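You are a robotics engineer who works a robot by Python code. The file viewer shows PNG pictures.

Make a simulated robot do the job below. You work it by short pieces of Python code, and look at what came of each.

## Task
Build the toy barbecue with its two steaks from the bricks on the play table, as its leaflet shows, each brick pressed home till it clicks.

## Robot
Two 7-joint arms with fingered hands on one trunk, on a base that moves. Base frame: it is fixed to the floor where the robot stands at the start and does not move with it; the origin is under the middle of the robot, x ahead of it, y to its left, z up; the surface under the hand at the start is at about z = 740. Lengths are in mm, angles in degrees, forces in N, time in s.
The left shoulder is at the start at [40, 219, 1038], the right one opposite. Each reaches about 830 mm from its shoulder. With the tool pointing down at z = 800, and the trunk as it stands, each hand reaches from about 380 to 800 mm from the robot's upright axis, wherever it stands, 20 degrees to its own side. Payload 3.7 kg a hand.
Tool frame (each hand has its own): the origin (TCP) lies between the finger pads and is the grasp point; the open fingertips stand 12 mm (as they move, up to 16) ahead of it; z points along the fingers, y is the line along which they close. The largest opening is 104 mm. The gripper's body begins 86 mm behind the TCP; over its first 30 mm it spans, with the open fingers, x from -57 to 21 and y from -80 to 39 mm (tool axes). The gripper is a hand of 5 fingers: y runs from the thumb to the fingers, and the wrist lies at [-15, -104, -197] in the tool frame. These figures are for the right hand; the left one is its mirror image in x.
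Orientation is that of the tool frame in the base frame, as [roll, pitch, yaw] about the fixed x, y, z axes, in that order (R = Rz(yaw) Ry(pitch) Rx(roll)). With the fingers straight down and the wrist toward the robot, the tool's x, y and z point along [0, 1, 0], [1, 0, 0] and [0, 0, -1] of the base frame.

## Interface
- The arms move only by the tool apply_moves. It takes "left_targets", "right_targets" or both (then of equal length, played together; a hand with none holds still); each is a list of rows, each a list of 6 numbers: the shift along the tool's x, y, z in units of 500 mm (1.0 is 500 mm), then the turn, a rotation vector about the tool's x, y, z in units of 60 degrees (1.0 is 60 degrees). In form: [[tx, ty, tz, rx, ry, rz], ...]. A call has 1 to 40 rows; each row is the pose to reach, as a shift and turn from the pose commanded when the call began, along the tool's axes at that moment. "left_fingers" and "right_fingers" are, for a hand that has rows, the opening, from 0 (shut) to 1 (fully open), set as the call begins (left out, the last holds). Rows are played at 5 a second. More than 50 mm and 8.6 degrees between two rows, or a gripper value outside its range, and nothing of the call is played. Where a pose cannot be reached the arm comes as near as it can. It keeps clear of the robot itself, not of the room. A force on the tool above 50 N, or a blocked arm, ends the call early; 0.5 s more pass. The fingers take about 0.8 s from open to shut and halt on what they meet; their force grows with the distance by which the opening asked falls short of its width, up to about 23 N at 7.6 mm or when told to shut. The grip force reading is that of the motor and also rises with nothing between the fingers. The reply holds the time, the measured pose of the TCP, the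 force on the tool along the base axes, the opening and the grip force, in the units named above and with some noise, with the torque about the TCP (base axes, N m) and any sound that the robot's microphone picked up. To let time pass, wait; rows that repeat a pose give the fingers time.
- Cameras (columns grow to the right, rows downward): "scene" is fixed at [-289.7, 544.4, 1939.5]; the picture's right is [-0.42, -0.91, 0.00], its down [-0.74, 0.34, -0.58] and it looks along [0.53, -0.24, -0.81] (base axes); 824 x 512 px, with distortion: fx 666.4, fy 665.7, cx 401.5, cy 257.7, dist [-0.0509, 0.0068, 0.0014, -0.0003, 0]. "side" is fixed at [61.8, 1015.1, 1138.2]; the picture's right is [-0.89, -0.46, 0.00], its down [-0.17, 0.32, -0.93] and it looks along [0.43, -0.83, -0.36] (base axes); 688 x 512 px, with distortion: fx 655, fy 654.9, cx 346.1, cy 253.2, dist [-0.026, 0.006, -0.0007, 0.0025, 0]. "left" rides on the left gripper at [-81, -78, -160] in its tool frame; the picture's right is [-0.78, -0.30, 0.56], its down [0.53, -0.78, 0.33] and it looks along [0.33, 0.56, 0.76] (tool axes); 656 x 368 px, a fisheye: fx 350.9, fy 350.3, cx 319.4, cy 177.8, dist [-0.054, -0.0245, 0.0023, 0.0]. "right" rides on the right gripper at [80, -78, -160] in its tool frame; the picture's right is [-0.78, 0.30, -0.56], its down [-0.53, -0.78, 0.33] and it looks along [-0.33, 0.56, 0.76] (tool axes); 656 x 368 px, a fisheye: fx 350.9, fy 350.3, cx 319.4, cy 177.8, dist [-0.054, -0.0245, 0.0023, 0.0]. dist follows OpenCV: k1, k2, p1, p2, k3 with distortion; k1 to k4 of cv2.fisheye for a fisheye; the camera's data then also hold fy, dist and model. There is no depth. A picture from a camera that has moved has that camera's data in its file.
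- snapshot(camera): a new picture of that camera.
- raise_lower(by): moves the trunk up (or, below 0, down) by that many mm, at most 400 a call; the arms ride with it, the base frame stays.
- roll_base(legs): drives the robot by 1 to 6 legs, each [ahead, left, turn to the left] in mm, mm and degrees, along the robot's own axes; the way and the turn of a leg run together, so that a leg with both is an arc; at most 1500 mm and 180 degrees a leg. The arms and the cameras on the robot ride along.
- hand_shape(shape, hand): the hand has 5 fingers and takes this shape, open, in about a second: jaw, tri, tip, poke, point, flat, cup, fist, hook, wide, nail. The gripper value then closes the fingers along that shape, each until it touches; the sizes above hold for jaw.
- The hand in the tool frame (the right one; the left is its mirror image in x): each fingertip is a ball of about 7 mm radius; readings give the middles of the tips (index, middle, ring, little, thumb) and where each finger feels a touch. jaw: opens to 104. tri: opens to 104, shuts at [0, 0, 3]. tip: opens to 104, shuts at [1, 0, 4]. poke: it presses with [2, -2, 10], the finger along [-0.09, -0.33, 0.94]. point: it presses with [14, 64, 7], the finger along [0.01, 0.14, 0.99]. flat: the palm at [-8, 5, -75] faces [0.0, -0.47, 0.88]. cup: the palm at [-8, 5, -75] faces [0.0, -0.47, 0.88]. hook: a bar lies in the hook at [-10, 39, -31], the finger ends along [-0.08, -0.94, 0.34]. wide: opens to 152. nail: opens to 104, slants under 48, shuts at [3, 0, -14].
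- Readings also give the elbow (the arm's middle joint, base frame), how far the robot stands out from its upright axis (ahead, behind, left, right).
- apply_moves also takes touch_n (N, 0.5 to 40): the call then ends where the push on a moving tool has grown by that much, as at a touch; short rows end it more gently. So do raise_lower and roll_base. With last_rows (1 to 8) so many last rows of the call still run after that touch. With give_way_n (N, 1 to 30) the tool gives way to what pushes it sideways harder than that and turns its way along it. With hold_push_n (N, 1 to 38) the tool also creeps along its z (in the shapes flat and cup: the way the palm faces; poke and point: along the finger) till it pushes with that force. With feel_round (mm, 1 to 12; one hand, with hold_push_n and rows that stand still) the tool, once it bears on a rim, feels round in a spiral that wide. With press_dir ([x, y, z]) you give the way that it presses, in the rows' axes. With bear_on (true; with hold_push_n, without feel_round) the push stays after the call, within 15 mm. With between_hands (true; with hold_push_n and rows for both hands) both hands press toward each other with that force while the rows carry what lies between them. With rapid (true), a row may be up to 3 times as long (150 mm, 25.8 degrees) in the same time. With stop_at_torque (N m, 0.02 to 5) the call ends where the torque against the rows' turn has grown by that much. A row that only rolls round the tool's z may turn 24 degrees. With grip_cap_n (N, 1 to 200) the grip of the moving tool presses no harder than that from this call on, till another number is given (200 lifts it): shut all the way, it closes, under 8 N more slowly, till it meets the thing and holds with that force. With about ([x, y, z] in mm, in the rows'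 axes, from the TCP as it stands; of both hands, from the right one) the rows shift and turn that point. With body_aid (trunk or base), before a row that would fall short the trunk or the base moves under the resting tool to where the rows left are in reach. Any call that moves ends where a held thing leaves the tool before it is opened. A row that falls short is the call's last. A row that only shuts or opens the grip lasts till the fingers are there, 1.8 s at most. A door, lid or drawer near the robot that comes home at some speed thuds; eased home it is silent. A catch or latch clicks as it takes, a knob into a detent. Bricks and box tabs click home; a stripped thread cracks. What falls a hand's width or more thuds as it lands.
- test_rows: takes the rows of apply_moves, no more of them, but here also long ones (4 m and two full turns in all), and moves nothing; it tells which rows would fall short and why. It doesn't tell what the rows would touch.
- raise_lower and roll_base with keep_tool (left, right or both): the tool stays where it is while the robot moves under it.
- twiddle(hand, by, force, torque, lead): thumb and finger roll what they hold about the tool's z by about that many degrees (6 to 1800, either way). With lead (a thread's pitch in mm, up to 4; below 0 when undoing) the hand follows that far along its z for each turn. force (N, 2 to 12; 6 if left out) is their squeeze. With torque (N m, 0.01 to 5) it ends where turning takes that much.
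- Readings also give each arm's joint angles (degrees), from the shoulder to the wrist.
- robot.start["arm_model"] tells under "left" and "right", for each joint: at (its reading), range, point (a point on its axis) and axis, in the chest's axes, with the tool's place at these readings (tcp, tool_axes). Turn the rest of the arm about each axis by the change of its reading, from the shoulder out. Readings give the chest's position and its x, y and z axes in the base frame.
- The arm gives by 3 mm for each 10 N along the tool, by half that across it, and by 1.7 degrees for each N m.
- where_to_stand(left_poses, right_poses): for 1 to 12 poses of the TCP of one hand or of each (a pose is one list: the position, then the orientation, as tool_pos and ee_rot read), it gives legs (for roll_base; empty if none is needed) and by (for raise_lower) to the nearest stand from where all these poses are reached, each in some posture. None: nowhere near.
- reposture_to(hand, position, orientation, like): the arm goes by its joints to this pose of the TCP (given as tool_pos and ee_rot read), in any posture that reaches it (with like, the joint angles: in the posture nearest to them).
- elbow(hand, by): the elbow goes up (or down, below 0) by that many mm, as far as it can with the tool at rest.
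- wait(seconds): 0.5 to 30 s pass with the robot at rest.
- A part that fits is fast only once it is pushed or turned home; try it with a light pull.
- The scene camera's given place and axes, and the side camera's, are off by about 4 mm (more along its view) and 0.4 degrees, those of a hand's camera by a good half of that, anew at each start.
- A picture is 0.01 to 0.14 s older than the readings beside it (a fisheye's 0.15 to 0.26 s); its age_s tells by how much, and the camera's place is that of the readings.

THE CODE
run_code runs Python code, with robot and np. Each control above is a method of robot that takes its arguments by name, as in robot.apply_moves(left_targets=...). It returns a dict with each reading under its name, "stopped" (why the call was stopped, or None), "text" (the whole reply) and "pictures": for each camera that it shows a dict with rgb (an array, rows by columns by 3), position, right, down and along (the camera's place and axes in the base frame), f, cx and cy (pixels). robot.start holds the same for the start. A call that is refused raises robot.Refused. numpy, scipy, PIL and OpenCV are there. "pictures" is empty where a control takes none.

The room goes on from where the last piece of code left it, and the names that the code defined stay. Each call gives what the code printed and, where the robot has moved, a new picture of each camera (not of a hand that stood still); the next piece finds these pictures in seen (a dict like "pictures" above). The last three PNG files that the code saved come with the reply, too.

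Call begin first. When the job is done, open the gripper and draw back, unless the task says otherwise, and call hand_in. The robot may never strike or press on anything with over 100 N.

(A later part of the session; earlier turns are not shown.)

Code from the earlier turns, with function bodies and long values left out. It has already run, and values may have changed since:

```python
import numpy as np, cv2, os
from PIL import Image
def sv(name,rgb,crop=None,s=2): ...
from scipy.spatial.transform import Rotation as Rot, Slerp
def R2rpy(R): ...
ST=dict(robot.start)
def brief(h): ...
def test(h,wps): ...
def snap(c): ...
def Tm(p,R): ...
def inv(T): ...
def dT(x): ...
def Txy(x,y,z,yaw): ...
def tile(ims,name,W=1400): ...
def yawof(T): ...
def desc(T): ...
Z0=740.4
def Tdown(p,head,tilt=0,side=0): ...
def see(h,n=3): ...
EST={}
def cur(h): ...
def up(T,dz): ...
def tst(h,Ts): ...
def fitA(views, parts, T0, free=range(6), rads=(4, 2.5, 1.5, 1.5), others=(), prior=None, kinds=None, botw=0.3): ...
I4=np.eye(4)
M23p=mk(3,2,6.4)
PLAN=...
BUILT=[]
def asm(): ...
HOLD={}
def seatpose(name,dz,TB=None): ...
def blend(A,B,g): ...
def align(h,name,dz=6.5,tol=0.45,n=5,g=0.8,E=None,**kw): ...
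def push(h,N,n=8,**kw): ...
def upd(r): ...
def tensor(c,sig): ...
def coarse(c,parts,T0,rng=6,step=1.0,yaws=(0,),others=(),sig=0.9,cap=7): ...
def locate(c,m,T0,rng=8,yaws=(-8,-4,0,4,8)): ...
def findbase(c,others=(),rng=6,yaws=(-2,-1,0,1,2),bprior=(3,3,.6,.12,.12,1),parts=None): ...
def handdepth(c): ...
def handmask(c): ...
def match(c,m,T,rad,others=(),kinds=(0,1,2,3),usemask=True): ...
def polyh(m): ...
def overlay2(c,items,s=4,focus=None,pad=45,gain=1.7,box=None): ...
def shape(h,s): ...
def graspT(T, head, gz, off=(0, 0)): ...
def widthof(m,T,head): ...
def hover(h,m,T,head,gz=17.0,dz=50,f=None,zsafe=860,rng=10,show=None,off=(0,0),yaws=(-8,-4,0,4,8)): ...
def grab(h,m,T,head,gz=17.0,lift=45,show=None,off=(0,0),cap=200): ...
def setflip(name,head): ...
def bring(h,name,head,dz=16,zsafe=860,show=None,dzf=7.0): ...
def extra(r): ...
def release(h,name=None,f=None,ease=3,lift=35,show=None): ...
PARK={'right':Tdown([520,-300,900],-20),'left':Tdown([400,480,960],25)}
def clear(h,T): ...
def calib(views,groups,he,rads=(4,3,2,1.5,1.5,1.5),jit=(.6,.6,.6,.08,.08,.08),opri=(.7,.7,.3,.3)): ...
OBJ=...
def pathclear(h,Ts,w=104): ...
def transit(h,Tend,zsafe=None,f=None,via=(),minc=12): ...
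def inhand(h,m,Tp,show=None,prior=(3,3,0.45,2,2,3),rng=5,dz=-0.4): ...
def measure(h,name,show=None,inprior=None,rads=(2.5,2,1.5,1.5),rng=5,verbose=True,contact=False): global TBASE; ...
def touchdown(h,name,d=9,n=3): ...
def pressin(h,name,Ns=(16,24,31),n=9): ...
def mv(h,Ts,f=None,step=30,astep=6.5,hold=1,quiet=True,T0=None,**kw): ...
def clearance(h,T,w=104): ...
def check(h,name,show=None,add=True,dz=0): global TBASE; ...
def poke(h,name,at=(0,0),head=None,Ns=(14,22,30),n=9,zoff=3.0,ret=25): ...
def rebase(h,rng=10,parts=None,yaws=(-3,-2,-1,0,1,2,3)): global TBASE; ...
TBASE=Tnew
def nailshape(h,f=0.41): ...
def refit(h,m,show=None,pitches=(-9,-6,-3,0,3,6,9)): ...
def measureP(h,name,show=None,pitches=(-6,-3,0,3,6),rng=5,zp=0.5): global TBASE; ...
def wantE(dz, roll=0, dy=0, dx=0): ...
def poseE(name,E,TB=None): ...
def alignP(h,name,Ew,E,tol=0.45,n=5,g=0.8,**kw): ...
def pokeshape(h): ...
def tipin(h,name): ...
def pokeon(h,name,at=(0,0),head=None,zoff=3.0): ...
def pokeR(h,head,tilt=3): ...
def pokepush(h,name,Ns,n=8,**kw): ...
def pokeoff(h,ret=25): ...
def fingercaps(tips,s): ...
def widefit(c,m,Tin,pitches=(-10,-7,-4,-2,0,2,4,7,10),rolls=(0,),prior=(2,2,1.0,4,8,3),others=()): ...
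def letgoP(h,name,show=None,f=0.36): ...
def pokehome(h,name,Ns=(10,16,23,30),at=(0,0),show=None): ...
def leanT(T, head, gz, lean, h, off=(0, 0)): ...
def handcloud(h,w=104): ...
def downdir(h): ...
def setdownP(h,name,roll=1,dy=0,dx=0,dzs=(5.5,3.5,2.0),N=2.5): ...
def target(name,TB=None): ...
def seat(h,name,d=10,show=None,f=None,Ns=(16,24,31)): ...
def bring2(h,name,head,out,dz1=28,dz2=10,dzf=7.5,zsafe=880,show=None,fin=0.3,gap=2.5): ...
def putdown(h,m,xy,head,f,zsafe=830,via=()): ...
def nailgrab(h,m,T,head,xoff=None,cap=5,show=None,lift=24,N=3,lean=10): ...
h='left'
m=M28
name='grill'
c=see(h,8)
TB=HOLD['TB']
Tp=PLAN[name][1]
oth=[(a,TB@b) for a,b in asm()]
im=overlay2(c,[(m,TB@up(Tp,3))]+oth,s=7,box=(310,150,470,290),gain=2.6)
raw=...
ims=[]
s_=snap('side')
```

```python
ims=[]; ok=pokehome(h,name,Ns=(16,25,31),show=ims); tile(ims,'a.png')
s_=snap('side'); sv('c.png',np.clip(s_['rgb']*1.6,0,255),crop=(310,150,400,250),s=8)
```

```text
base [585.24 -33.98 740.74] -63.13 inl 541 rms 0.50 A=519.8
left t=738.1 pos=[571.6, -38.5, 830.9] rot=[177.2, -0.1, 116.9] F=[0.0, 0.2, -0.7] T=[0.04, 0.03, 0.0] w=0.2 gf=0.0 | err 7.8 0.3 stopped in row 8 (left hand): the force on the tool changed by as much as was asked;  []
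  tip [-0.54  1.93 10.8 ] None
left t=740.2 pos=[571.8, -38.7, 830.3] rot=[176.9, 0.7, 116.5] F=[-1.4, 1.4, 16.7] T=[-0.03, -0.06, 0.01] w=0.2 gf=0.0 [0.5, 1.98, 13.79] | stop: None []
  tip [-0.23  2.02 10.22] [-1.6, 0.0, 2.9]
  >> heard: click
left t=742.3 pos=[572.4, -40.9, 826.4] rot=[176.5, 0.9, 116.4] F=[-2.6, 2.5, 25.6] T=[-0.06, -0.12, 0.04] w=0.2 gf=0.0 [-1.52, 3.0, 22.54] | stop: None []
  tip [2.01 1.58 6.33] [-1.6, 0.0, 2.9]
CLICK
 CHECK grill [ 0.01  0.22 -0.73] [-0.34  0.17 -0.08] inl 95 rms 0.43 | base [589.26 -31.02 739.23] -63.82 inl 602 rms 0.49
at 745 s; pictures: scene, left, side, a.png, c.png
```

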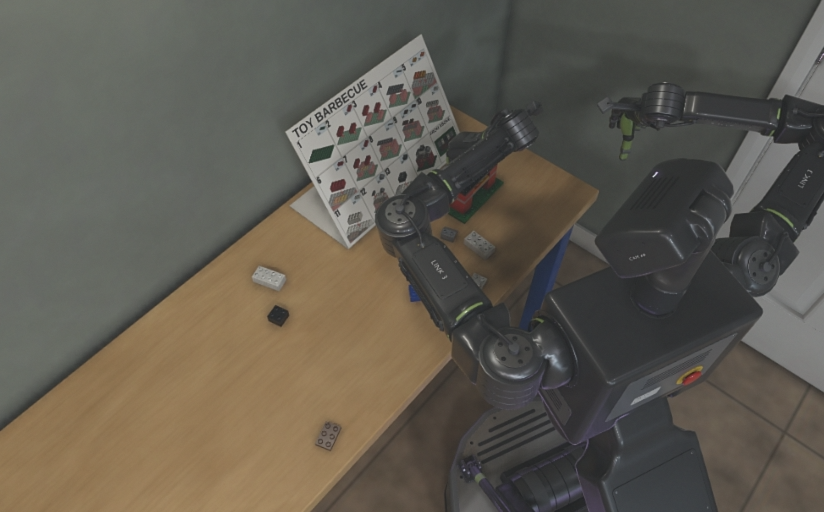

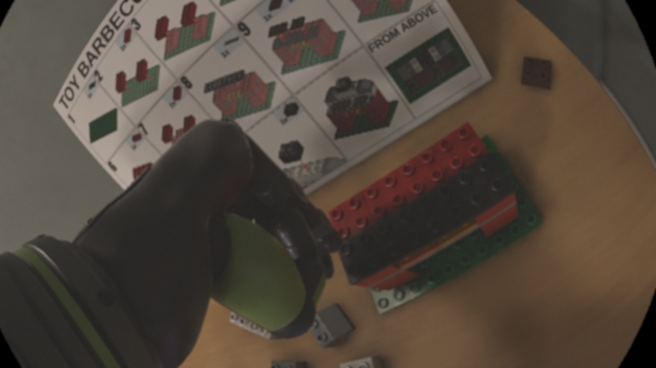

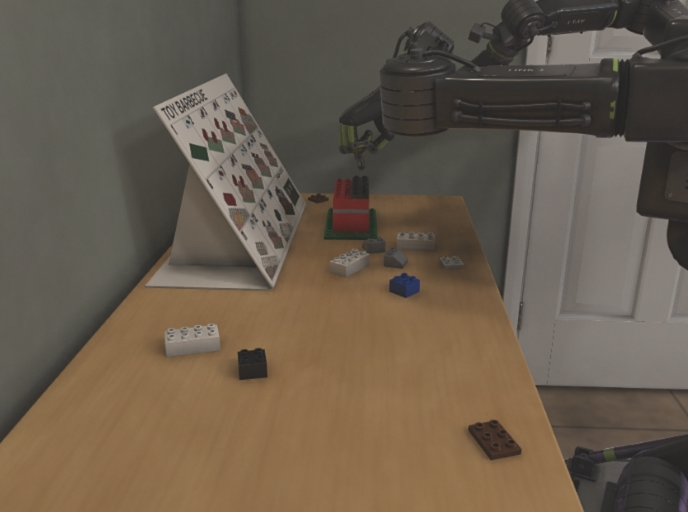

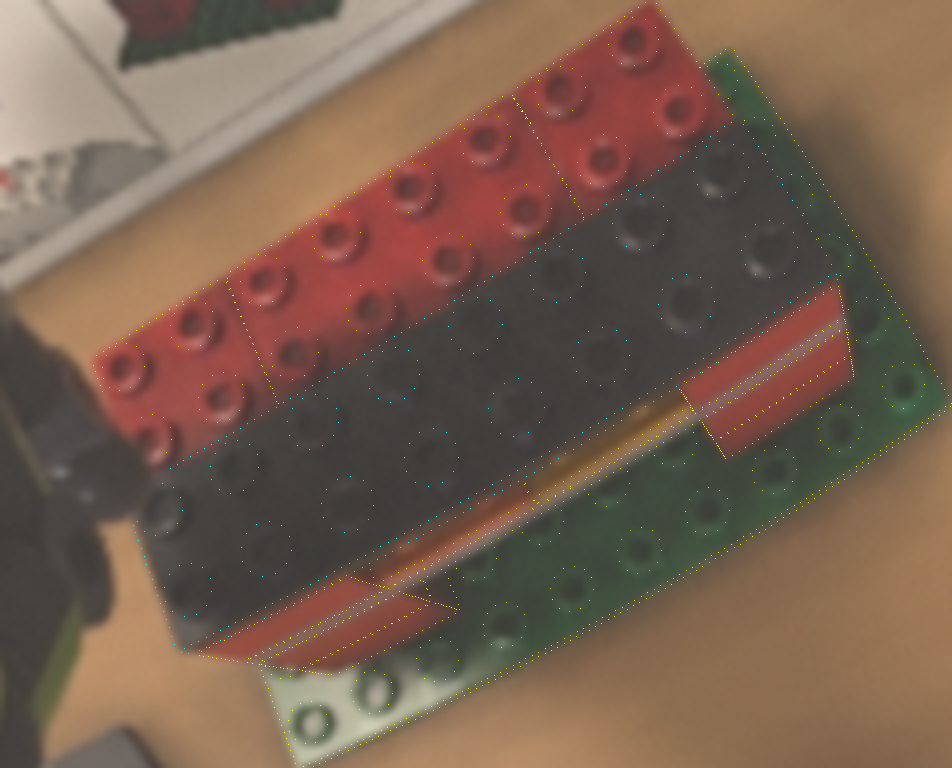

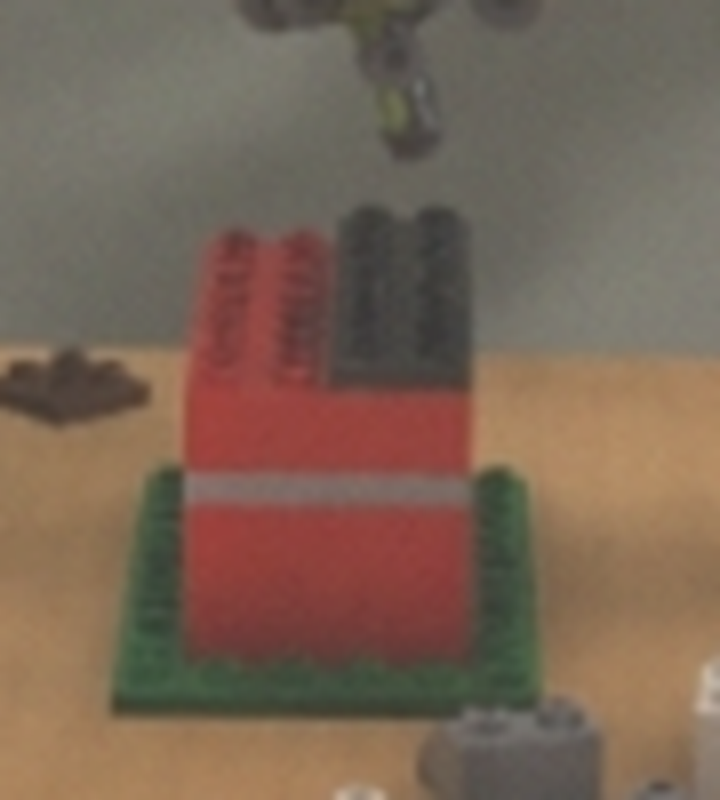

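```python
print(BUILT); print(OBJ.keys())
transit(h,PARK['left'],880)
nailshape(h)
m,T=OBJ['B3'] if isinstance(OBJ['B3'],tuple) else (M23p,OBJ['B3']); print(desc(T))
for head in (41,):
    Ts=[leanT(T,head,gz,10,h,off=(0.3,0.7)) for gz in (60,-11)]
    print(test(h,[(X[:3,3],X[:3,:3]) for X in [up(Ts[0],60)]+Ts])['text'])
    print(robot.where_to_stand(left_poses=[list(X[:3,3])+list(R2rpy(X[:3,:3])) for X in Ts]))
```

```text
['r2R', 'r2L', 'r3L', 'r3R', 'gB', 'gF', 'orange', 'yellow', 'r6', 'r7R', 'r7L', 'grill']
dict_keys(['R4', 'R5', 'R6', 'R7', 'R3', 'W1', 'W2', 'W3', 'K', 'G1', 'G2', 'KP', 'B3', 'O', 'Y', 'B2'])
xyz=[170.  483.  740.4] rpy=[  0.   0. -49.]
left hand would fall short: row 3, 4, 5, 6 (row 3: joint 4 at its end (1 is at the shoulder); short by 19.0 mm and 2.0 degrees; another posture of the arm reaches the last pose; with body_aid the robot looks for a place from which the rows are in reach)
left fingertips at the last pose, as now bent (base frame): [[190.0, 502.0, 744.0], [155.0, 492.0, 774.0], [142.0, 503.0, 779.0], [132.0, 512.0, 784.0], [147.0, 464.0, 745.0]]
{'stopped': None, 'text': 'legs: []\nby: 0.0', 'legs': [], 'by': 0.0, 'pictures': {}}
at 752 s; pictures: scene, left, side
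```

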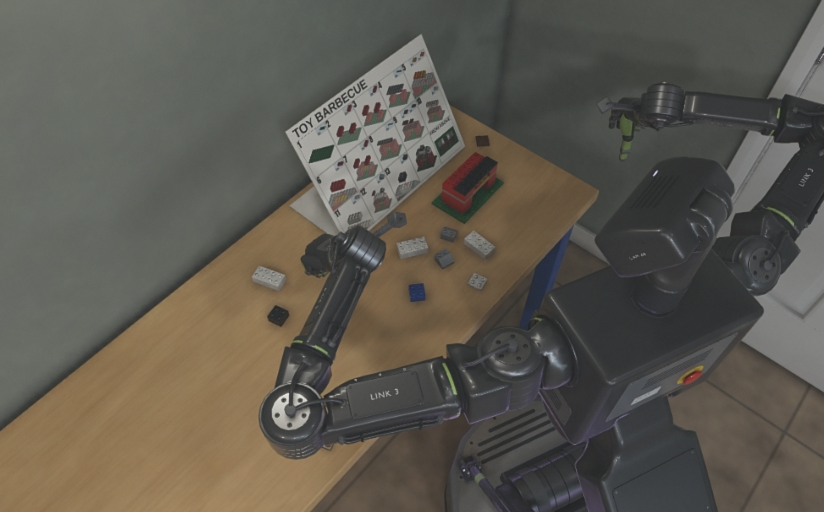

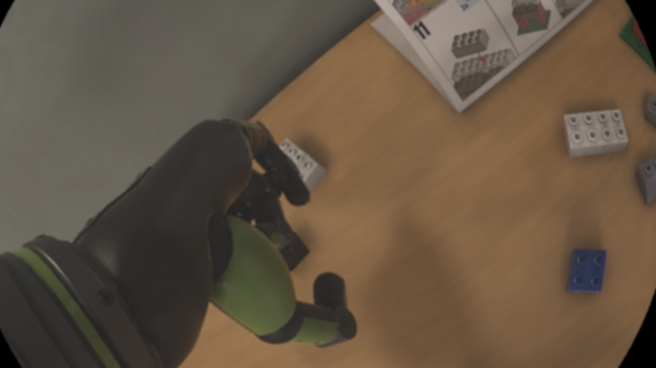

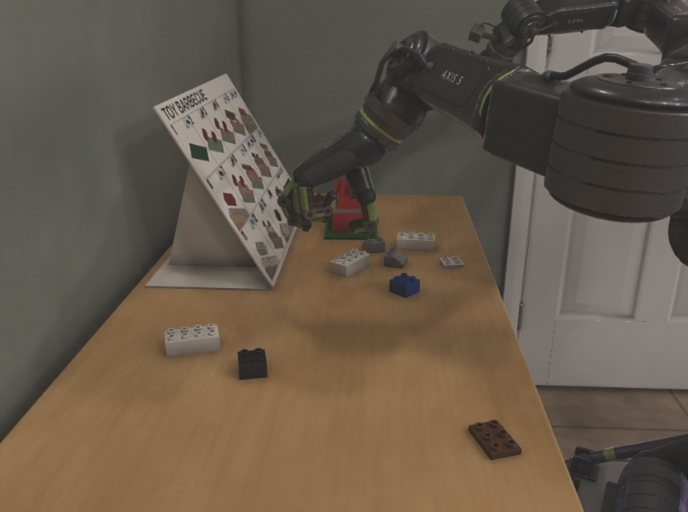

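```python
r=upd(robot.raise_lower(by=130)); EST.clear(); print(r['stopped'],brief('left'),brief('right'))
Ts=[leanT(T,41,gz,10,h,off=(0.3,0.7)) for gz in (60,-11)]
print(tst(h,[Tdown([380,420,850],30),up(graspT(T,41,0),60),up(graspT(T,41,0),45)]+Ts[1:]))
```

```text
None left t=753.8 pos=[419.4, 360.2, 998.7] rot=[180.0, -0.1, 110.0] F=[0.1, -0.7, -0.2] T=[0.0, -0.03, 0.0] w=42.9 gf=0.0 right t=753.8 pos=[463.3, -325.3, 1039.3] rot=[179.8, -0.1, 62.7] F=[-1.1, -0.2, 0.4] T=[0.01, 0.02, -0.01] w=81.4 gf=0.0
every row is in reach
at 754 s; pictures: scene, right, left, side
```

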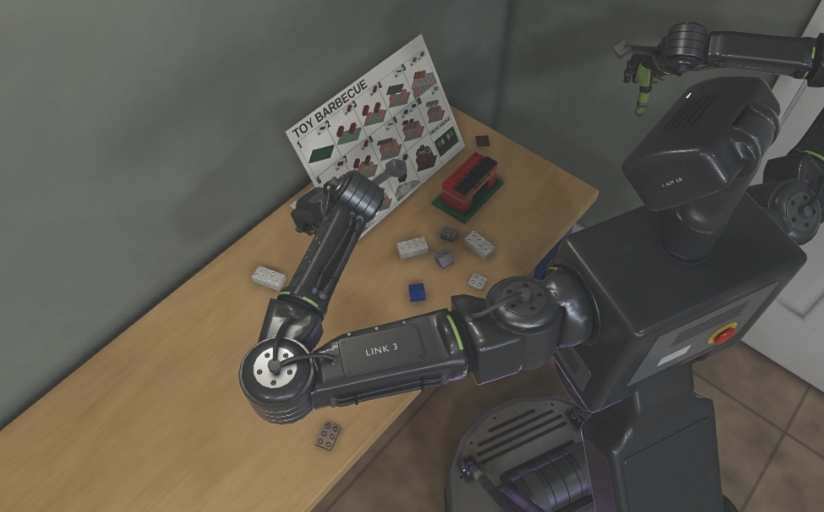

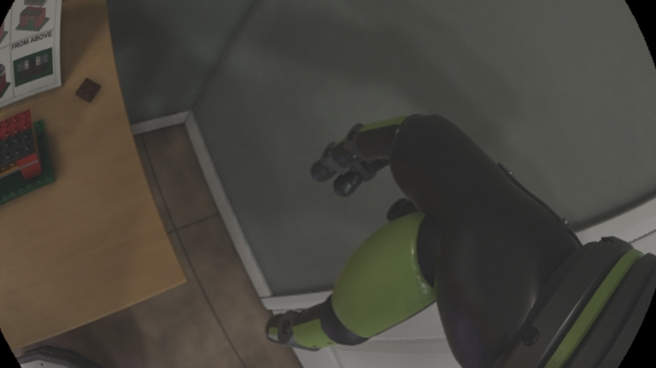

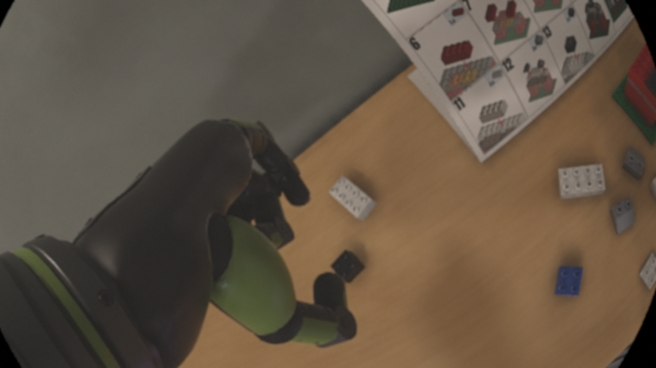

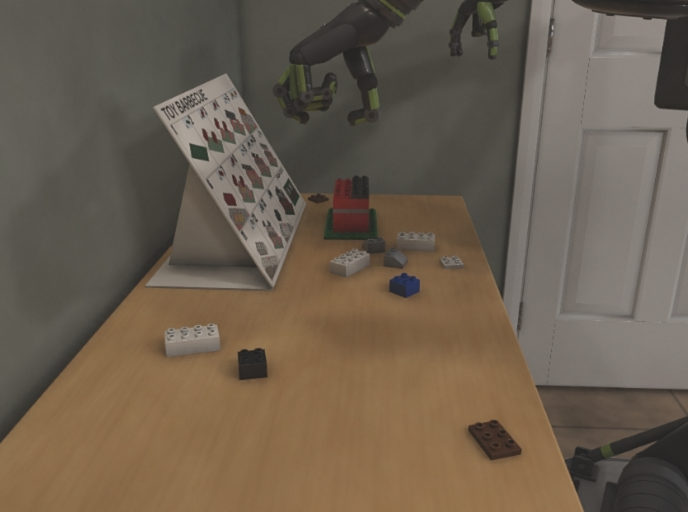

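```python
m=M23p; head=41
mv(h,[Tdown([380,420,850],30),up(graspT(T,41,0),50)],hold=3)
c=see(h); T,i=locate(c,m,T,12,(-8,-4,0,4,8)); print(desc(T),i['inl'],i['rms'])
tile([overlay2(c,[(m,T)],5,pad=30)],'a.png')
```

```text
xyz=[172.75 483.18 740.4 ] rpy=[  0.   0. -46.] 151.10935382544994 0.30914847610515317
at 757 s; pictures: scene, left, side, a.png
```

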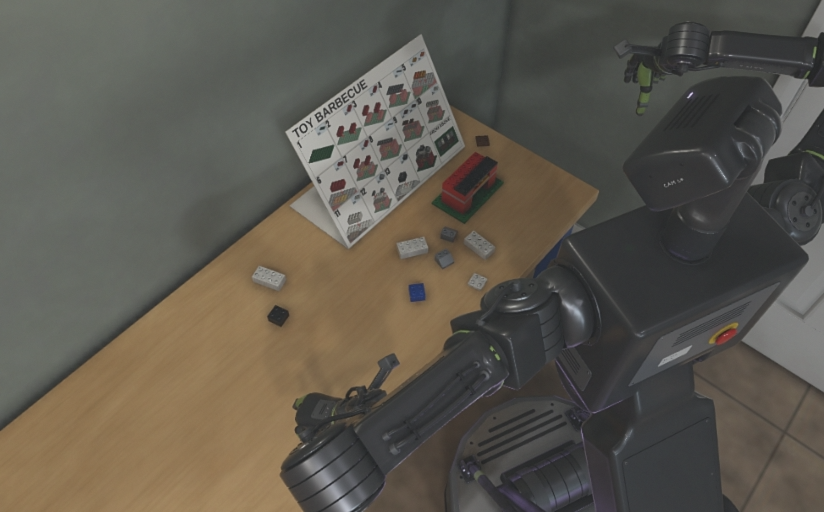

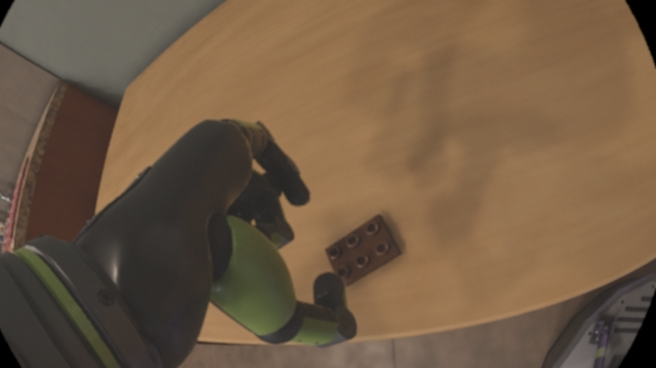

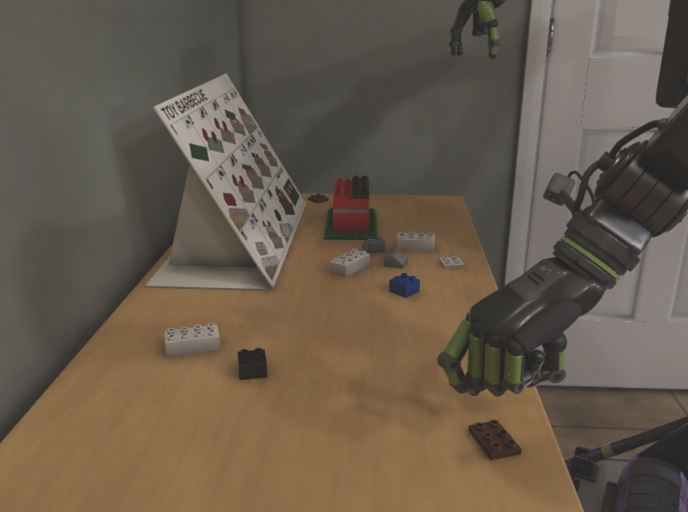

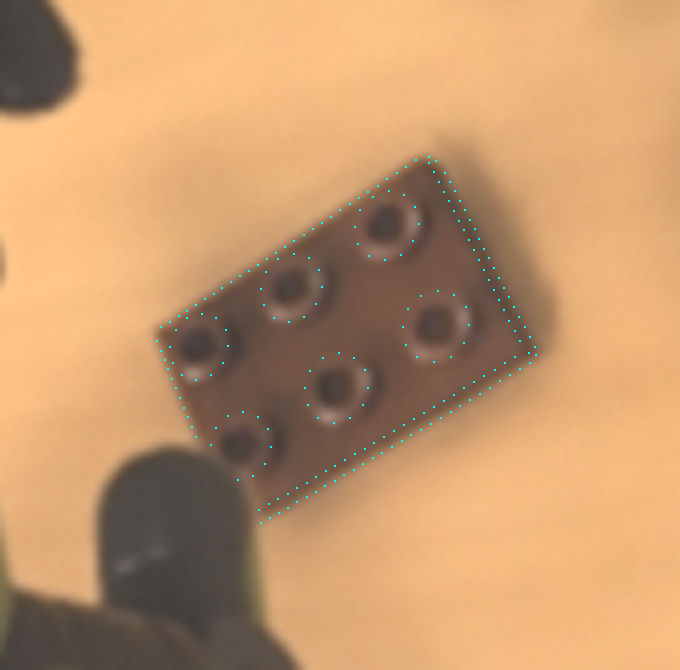

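```python
head=44; ims=[]; nailgrab(h,m,T,head,lean=10,show=ims); tile(ims,'a.png')
```

```text
found xyz=[171.91 481.6  740.4 ] rpy=[  0.     0.   -45.92] inl 128 rms 0.39
 over [-0.67 -0.08 -1.65] inl 89 rms 0.36
left t=762.5 pos=[173.5, 483.8, 734.9] rot=[179.7, 9.7, 134.0] F=[0.3, 0.0, 1.7] T=[0.0, 0.04, 0.04] w=42.9 gf=0.0 | err 3.7 0.2 stopped in row 6 (left hand): the force on the tool changed by as much as was asked;  []
left t=763.8 pos=[173.3, 482.9, 733.9] rot=[179.7, 9.7, 134.0] F=[0.5, 1.3, 3.5] T=[-0.05, 0.05, -0.01] w=43.5 gf=0.2 [-0.03, -0.47, 2.66] | stop: None []
left t=766.5 pos=[173.9, 483.1, 733.7] rot=[179.7, 9.7, 134.0] F=[-0.1, 0.2, 2.0] T=[-0.04, 0.01, 0.02] w=26.7 gf=4.9 [-0.82, -0.35, 3.01] | stop: None []
[[-0.3, 14.6, -11.0], None, None, None, [0.5, -17.2, -8.6]]
 shut xyz=[-0.52 -0.82 -6.66] rpy=[179.81  -9.71 179.81] inl 76 rms 0.33
[[0.6, 15.0, -10.0], None, None, None, [-0.3, -16.8, -10.3]] 26.2
 in hand xyz=[-0.03 -0.72 -5.98] rpy=[-178.97  -13.59  179.25] inl 90 rms 0.41 w 26.2 5.3
at 768 s; pictures: scene, left, side, a.png
```

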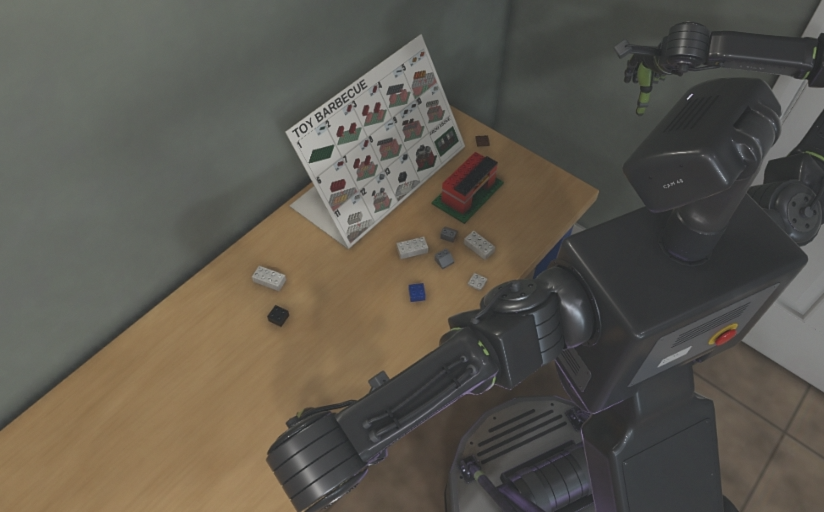

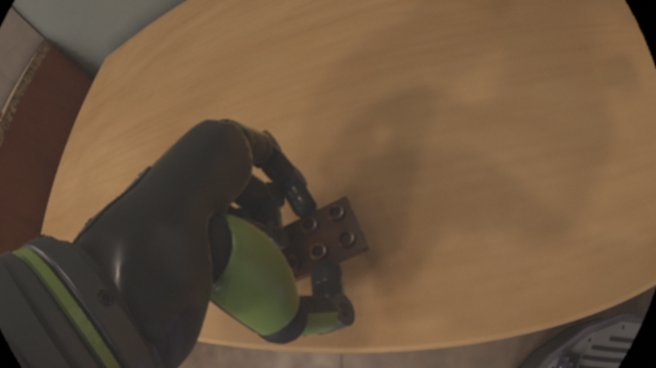

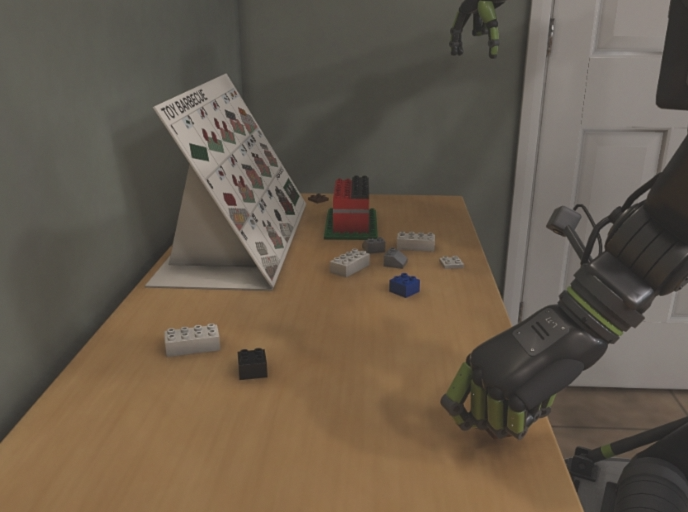

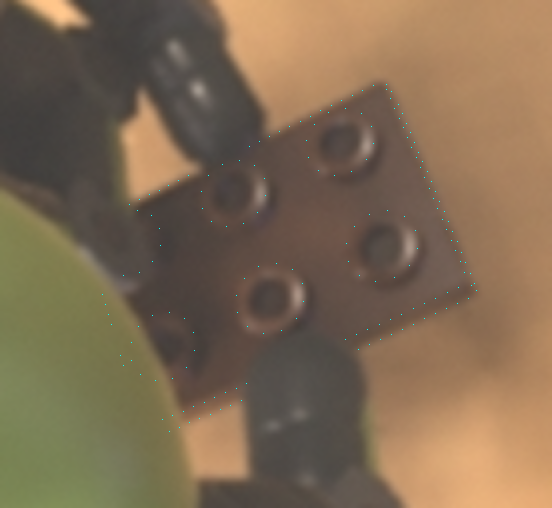

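```python
name='steak3'; setflip(name,26); print(HOLD['flip'])
Tg=poseE(name,wantE(26,1),TBASE); print(desc(Tg))
Ta=Tm(np.array([330,420,775.]),Tg[:3,:3]); Tb=Tm(np.array([450,270,800.]),Tg[:3,:3]); Tc_=Tm(np.array([500,120,Tg[2,3]+3]),Tg[:3,:3])
print(tst(h,[Ta,Tb,Tc_,Tg]),pathclear(h,[Ta,Tb,Tc_,Tg],45).min())
mv(h,[Ta,Tb],step=16,astep=3,hold=3); refit(h,m,pitches=(-4,-2,0,2,4)); refit(h,m,pitches=(-2,0,2))
assert ST['left_grip_width']>20
Tg=poseE(name,wantE(26,1),TBASE)
mv(h,[Tm(np.array([500,120,Tg[2,3]+3]),Tg[:3,:3]),Tg],step=14,astep=3,hold=3)
ims=[]; E=measureP(h,name,show=ims,pitches=(-2,0,2),zp=0.25,rng=8); tile(ims,'a.png')
```

```text
0
xyz=[565.57 -17.47 837.66] rpy=[179.85  13.59 115.41]
every row is in reach 88.85941875923925
 in hand xyz=[ 0.12 -0.77 -5.94] rpy=[-179.73  -16.06  178.98] inl 79 rms 0.35 w 26.2 5.3
 in hand xyz=[ 0.14 -0.75 -5.88] rpy=[-179.78  -16.05  178.98] inl 81 rms 0.35 w 26.2 5.3
 part vs seat [ 1.82 -1.79 26.3 ] [ 0.1  -0.49 -2.7 ] | in [-0.66 -1.04 -5.68] [178.75 -15.42] inl 29 rms 0.47 | base [589.1  -30.21 740.05] -63.67 inl 428 rms 0.42
at 780 s; pictures: scene, left, side, a.png
```

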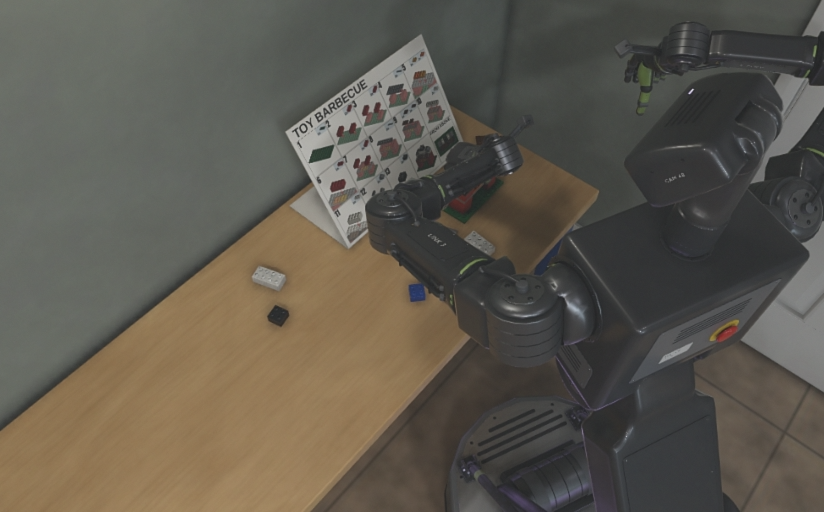

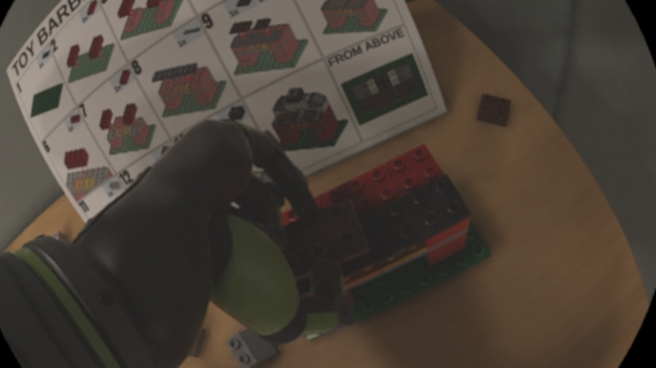

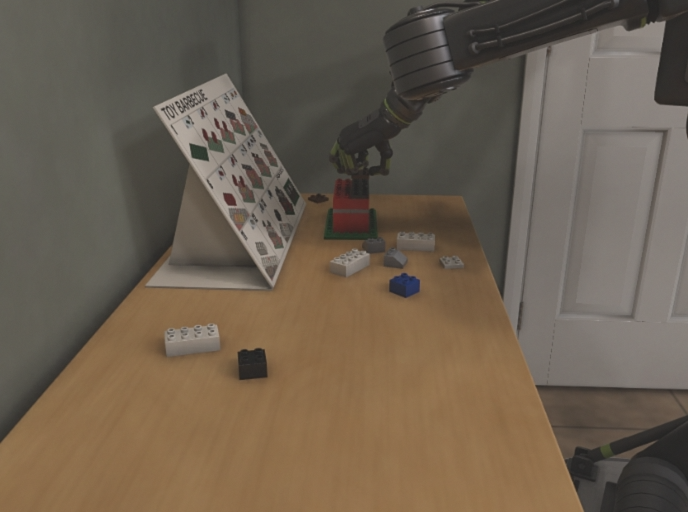

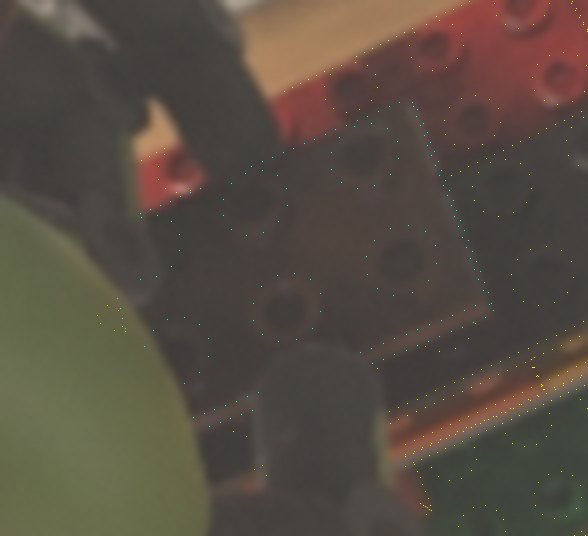

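```python
def ov3(c,items,box,s=7,g=4.0,off=70):
    c2=dict(c); c2['rgb']=np.clip(np.asarray(c['rgb'],np.float32)*g-off,0,255); c2['dep']=handdepth(c)
    return overlay2(c2,items,s=s,box=box,gain=1.0)
def measureF(h,name,show=None,n=4,rng=5,box=None):
    global TBASE
    c=see(h,n); m=PLAN[name][0]; HOLD['Tin']=HOLD['Tin0'].copy(); Th=c['Tt']@HOLD['Tin']
    TB,j=findbase(c,[(dict(m,grow=1),Th)],rng=rng,yaws=(-1,0,1))
    HOLD.update(TB=TB,c=c,Th=Th)
    if j['rms']<0.56: TBASE=Txy(TB[0,3],TB[1,3],Z0,yawof(TB))
    E=inv(TB@PLAN[name][1])@Th@dT(np.array([0,0,0,0,0,-HOLD['flip']]))
    print(' part vs seat',E[:3,3],R2rpy(E[:3,:3]),'| base',TB[:3,3],'%.2f inl %.0f rms %.2f'%(yawof(TB),j['inl'],j['rms']))
    if show is not None:
        box=box or ((265,175,405,300) if h=='left' else (235,175,375,300))
        show.append(ov3(c,[(m,Th)]+[(a,TB@b) for a,b in asm()],box))
    return E
def alignF(h,name,Ew,E,tol=0.4,n=5,g=0.8):
    for k in range(n):
        D=inv(Ew)@E; a=R2rpy(D[:3,:3])
        if np.hypot(*D[:2,3])<tol and abs(a[2])<0.6 and abs(a[0])<1.5 and abs(a[1])<1.2 and abs(D[2,3])<1.2: break
        far=np.linalg.norm(D[:3,3])>3
        r=mv(h,blend(cur(h),poseE(name,Ew),1 if far else g),step=4,astep=2,hold=3)
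        E=measureF(h,name)
    return E
E=measureF(h,name)
E=alignF(h,name,wantE(9,0),E)
ims=[]; E=measureF(h,name,ims,n=10); tile(ims,'a.png'); print(ST['left_touch'])
```

```text
part vs seat [ 1.01 -1.48 26.27] [ 0.91  0.11 -0.41] | base [589.11 -30.23 740.06] -63.66 inl 429 rms 0.42
 part vs seat [-1.81  0.52  8.47] [0.37 0.04 0.11] | base [590.02 -31.31 739.67] -63.76 inl 436 rms 0.41
 part vs seat [-0.08 -0.21  8.83] [-0.05 -0.25  0.13] | base [589.46 -31.1  739.82] -63.78 inl 434 rms 0.40
 part vs seat [-0.07 -0.2   8.82] [-0.05 -0.25  0.12] | base [589.44 -31.09 739.83] -63.77 inl 425 rms 0.39
[[-0.1, 15.5, -10.3], None, None, None, [-0.5, -17.7, -8.2]]
at 782 s; pictures: scene, left, side, a.png
```

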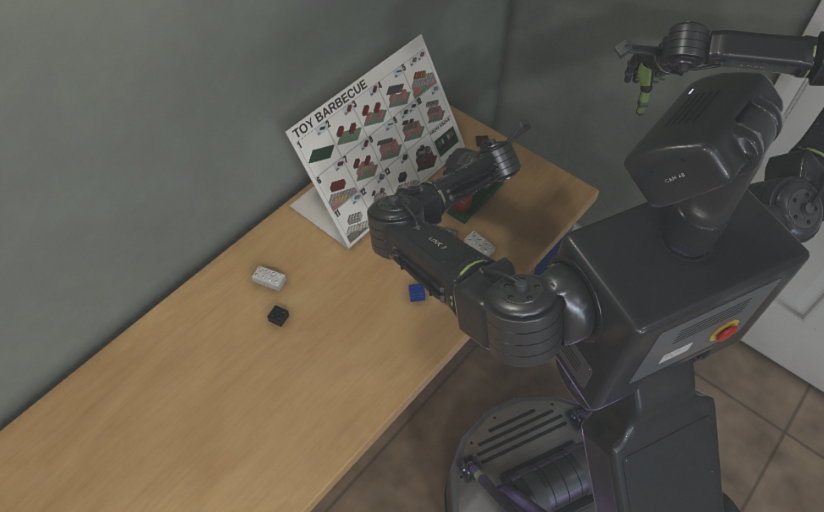

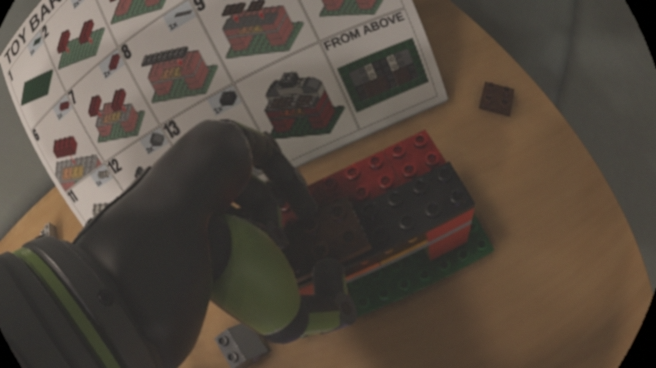

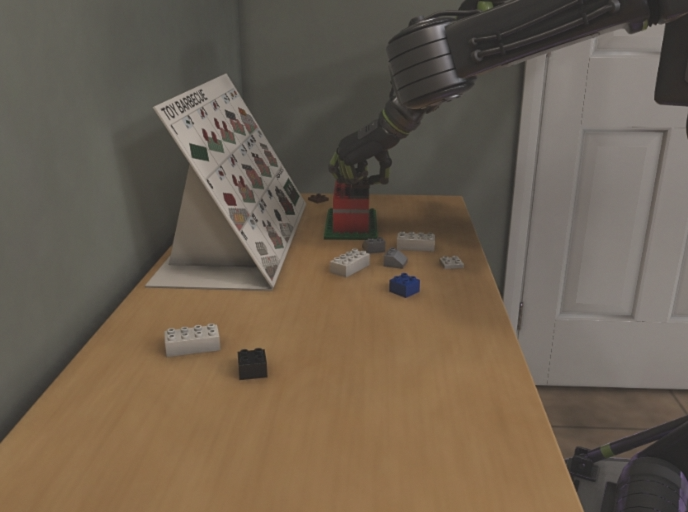

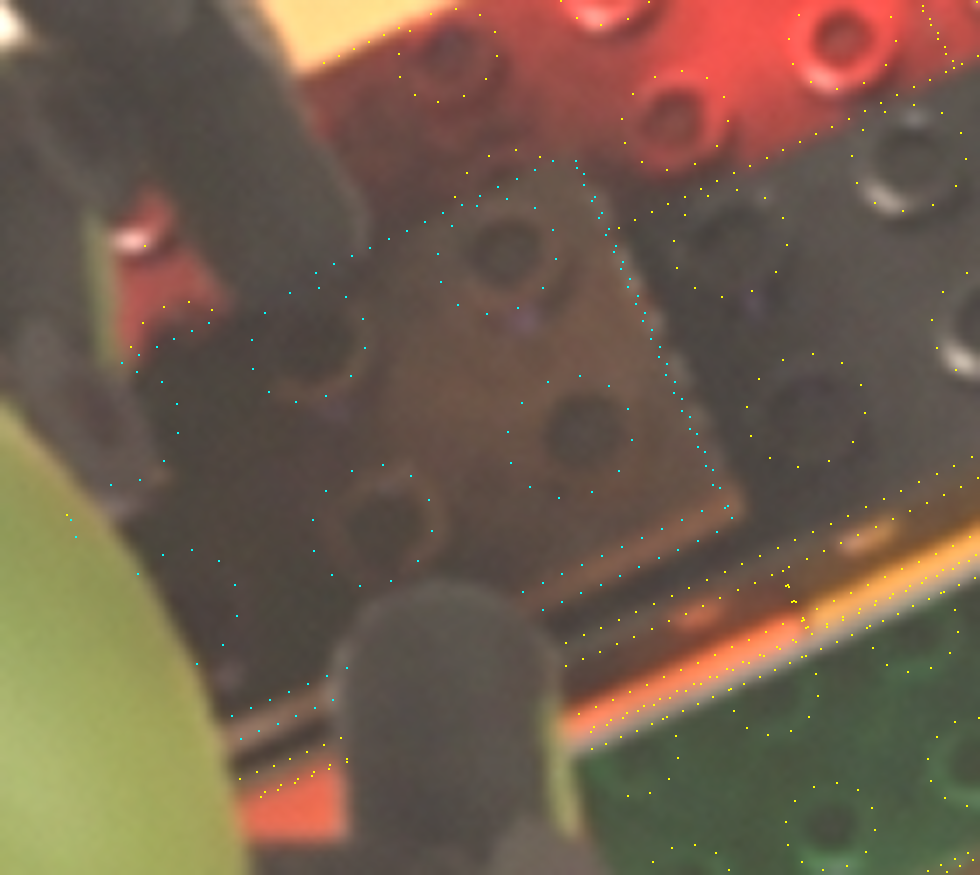

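```python
def boost(c,g=4.0,off=70):
    c2={k:v for k,v in c.items() if not (k.startswith('ten') or k=='g')}; c2['rgb']=np.clip(np.asarray(c['rgb'],np.float32)*g-off,0,255); return c2
c=HOLD['c']; cb=boost(c)
for pr in ((1,1,0.25,1.5,2,1),(2,2,0.3,3,4,2)):
    Th,i=fitA([cb],[(m,I4)],c['Tt']@HOLD['Tin0'],rads=(3,2,1.5,1.5),prior=pr); print(desc(inv(c['Tt'])@Th),i['inl'],i['rms'])
print(desc(HOLD['Tin0']))
tile([ov3(c,[(m,Th)],(265,175,405,300))],'a.png')
```

```text
xyz=[-0.88 -1.19 -5.56] rpy=[-179.61  -15.57  177.87] 91.04910428673027 0.4274940519711306
xyz=[-0.89 -1.28 -5.56] rpy=[179.98 -15.64 177.65] 92.19092556536197 0.40402582631070255
xyz=[ 0.14 -0.75 -5.88] rpy=[-179.78  -16.05  178.98]
at 782 s; pictures: a.png
```

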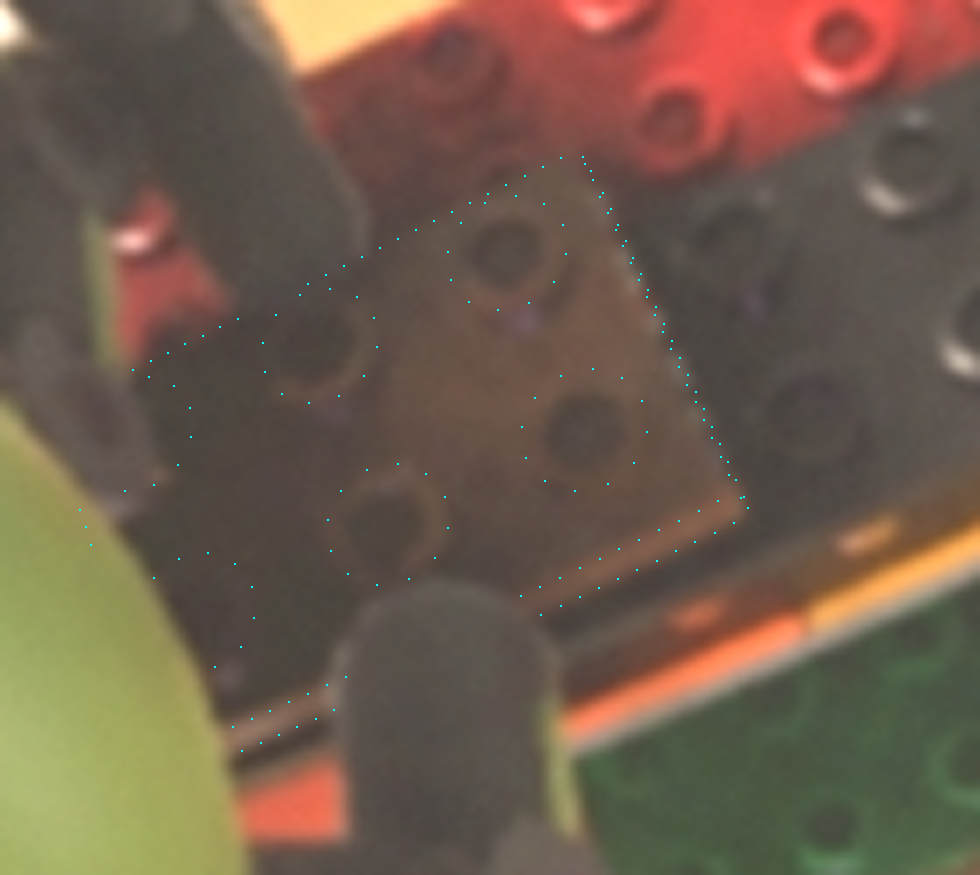

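```python
HOLD['Tin0']=inv(c['Tt'])@Th
def measureF(h,name,show=None,n=8,rng=5,box=None,prior=(1,1,0.25,2,2.5,1.5),upd0=True):
    global TBASE
    c=see(h,n); m=PLAN[name][0]; cb=boost(c)
    Th,i=fitA([cb],[(m,I4)],c['Tt']@HOLD['Tin0'],rads=(3,2,1.5,1.5),prior=prior); HOLD['Tin']=inv(c['Tt'])@Th
    if upd0 and i['rms']<0.5: HOLD['Tin0']=HOLD['Tin'].copy()
    TB,j=findbase(c,[(dict(m,grow=1),Th)],rng=rng,yaws=(-1,0,1))
    HOLD.update(TB=TB,c=c,Th=Th)
    if j['rms']<0.56: TBASE=Txy(TB[0,3],TB[1,3],Z0,yawof(TB))
    E=inv(TB@PLAN[name][1])@Th@dT(np.array([0,0,0,0,0,-HOLD['flip']]))
    print(' part vs seat',E[:3,3],R2rpy(E[:3,:3]),'| in',HOLD['Tin'][:3,3],R2rpy(HOLD['Tin'][:3,:3]),'inl %.0f rms %.2f'%(i['inl'],i['rms']),'| base',TB[:3,3],'%.2f inl %.0f rms %.2f'%(yawof(TB),j['inl'],j['rms']))
    if show is not None:
        box=box or ((265,175,405,300) if h=='left' else (235,175,375,300))
        show.append(ov3(c,[(m,Th)]+[(a,TB@b) for a,b in asm()],box))
    return E
def setdownF(h,name,dzs=(5.5,3.2,2.0),N=2.5):
    for dz in dzs:
        Tt=poseE(name,wantE(dz,0)); T0=cur(h); D=inv(T0)@Tt
        assert np.degrees(Rot.from_matrix(D[:3,:3]).magnitude())<3.5 or dz<4
        if dz<4: Tt=Tm(T0[:3,3]+np.r_[np.clip((Tt[:3,3]-T0[:3,3])[:2],-0.6,0.6),(Tt[2,3]-T0[2,3])],T0[:3,:3])
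        r=mv(h,blend(T0,Tt,0.9),step=1,hold=2,touch_n=1.5); E=measureF(h,name); print('  ',dz,r.get(h+'_mean force'),r.get(h+'_touch'))
        if r['stopped']: break
    if N: r=push(h,N,5,press_dir=downdir(h)); print(r.get(h+'_touch'))
E=measureF(h,name); E=alignF(h,name,wantE(8.5,0),E)
setdownF(h,name)
ims=[]; E=measureF(h,name,ims,prior=(1.5,1.5,0.5,3,4,2)); tile(ims,'a.png')
```

```text
part vs seat [ 0.96 -0.75  8.77] [-0.66 -0.5   1.49] | in [-0.84 -1.28 -5.56] [-179.99  -15.78  177.57] inl 91 rms 0.42 | base [589.44 -31.09 739.85] -63.78 inl 431 rms 0.40
 part vs seat [0.71 0.06 8.78] [-0.31  0.34  0.42] | in [-0.91 -1.42 -5.53] [-179.98  -15.92  177.16] inl 90 rms 0.41 | base [589.81 -31.75 739.55] -63.70 inl 416 rms 0.42
 part vs seat [-0.01 -0.09  7.75] [-0.31  0.32 -0.81] | in [-0.67 -1.08 -5.61] [179.51 -16.28 177.96] inl 90 rms 0.39 | base [589.82 -30.13 739.56] -63.72 inl 421 rms 0.43
 part vs seat [0.2  0.16 9.03] [-0.12  0.39 -0.05] | in [-0.64 -1.08 -5.62] [179.41 -16.61 178.02] inl 91 rms 0.40 | base [588.76 -29.84 739.98] -63.72 inl 440 rms 0.42
 part vs seat [-1.01 -0.52  6.14] [ 0.36  1.49 -2.01] | in [-0.   -1.39 -5.79] [ 179.35  -17.7  -179.94] inl 86 rms 0.42 | base [589.36 -31.08 739.97] -63.73 inl 434 rms 0.40
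   5.5 [-0.33, -0.21, -0.32] [[0.6, 15.0, -9.6], None, None, None, [0.8, -17.8, -8.0]]
left t=787.1 pos=[565.2, -17.4, 816.7] rot=[179.0, 16.2, 114.0] F=[0.0, 0.4, 1.6] T=[-0.01, 0.01, -0.01] w=25.2 gf=4.7 | err 2.1 0.0 stopped in row 2 (left hand): the force on the tool changed by as much as was asked;  []
 part vs seat [-0.59 -0.24  5.21] [ 0.24 -0.08 -2.26] | in [-0.01 -1.24 -5.78] [ 179.16  -16.14 -179.68] inl 82 rms 0.46 | base [588.81 -30.98 739.94] -63.76 inl 438 rms 0.41
   3.2 None [[0.5, 14.9, -9.3], None, None, None, [1.1, -17.2, -8.0]]
left t=788.4 pos=[565.2, -17.5, 816.6] rot=[179.1, 16.2, 114.1] F=[-0.5, -0.7, 2.5] T=[-0.04, 0.04, 0.0] w=25.3 gf=4.5 [-0.34, -0.19, 1.91] | stop: None []
[[0.7, 14.5, -9.0], None, None, None, [1.2, -16.6, -8.5]]
 part vs seat [-0.48 -0.05  5.  ] [ 0.61 -0.67 -2.51] | in [-0.05 -1.1  -5.73] [ 179.53  -15.57 -179.51] inl 83 rms 0.48 | base [588.78 -31.02 739.99] -63.68 inl 440 rms 0.40
at 788 s; pictures: scene, left, side, a.png
```

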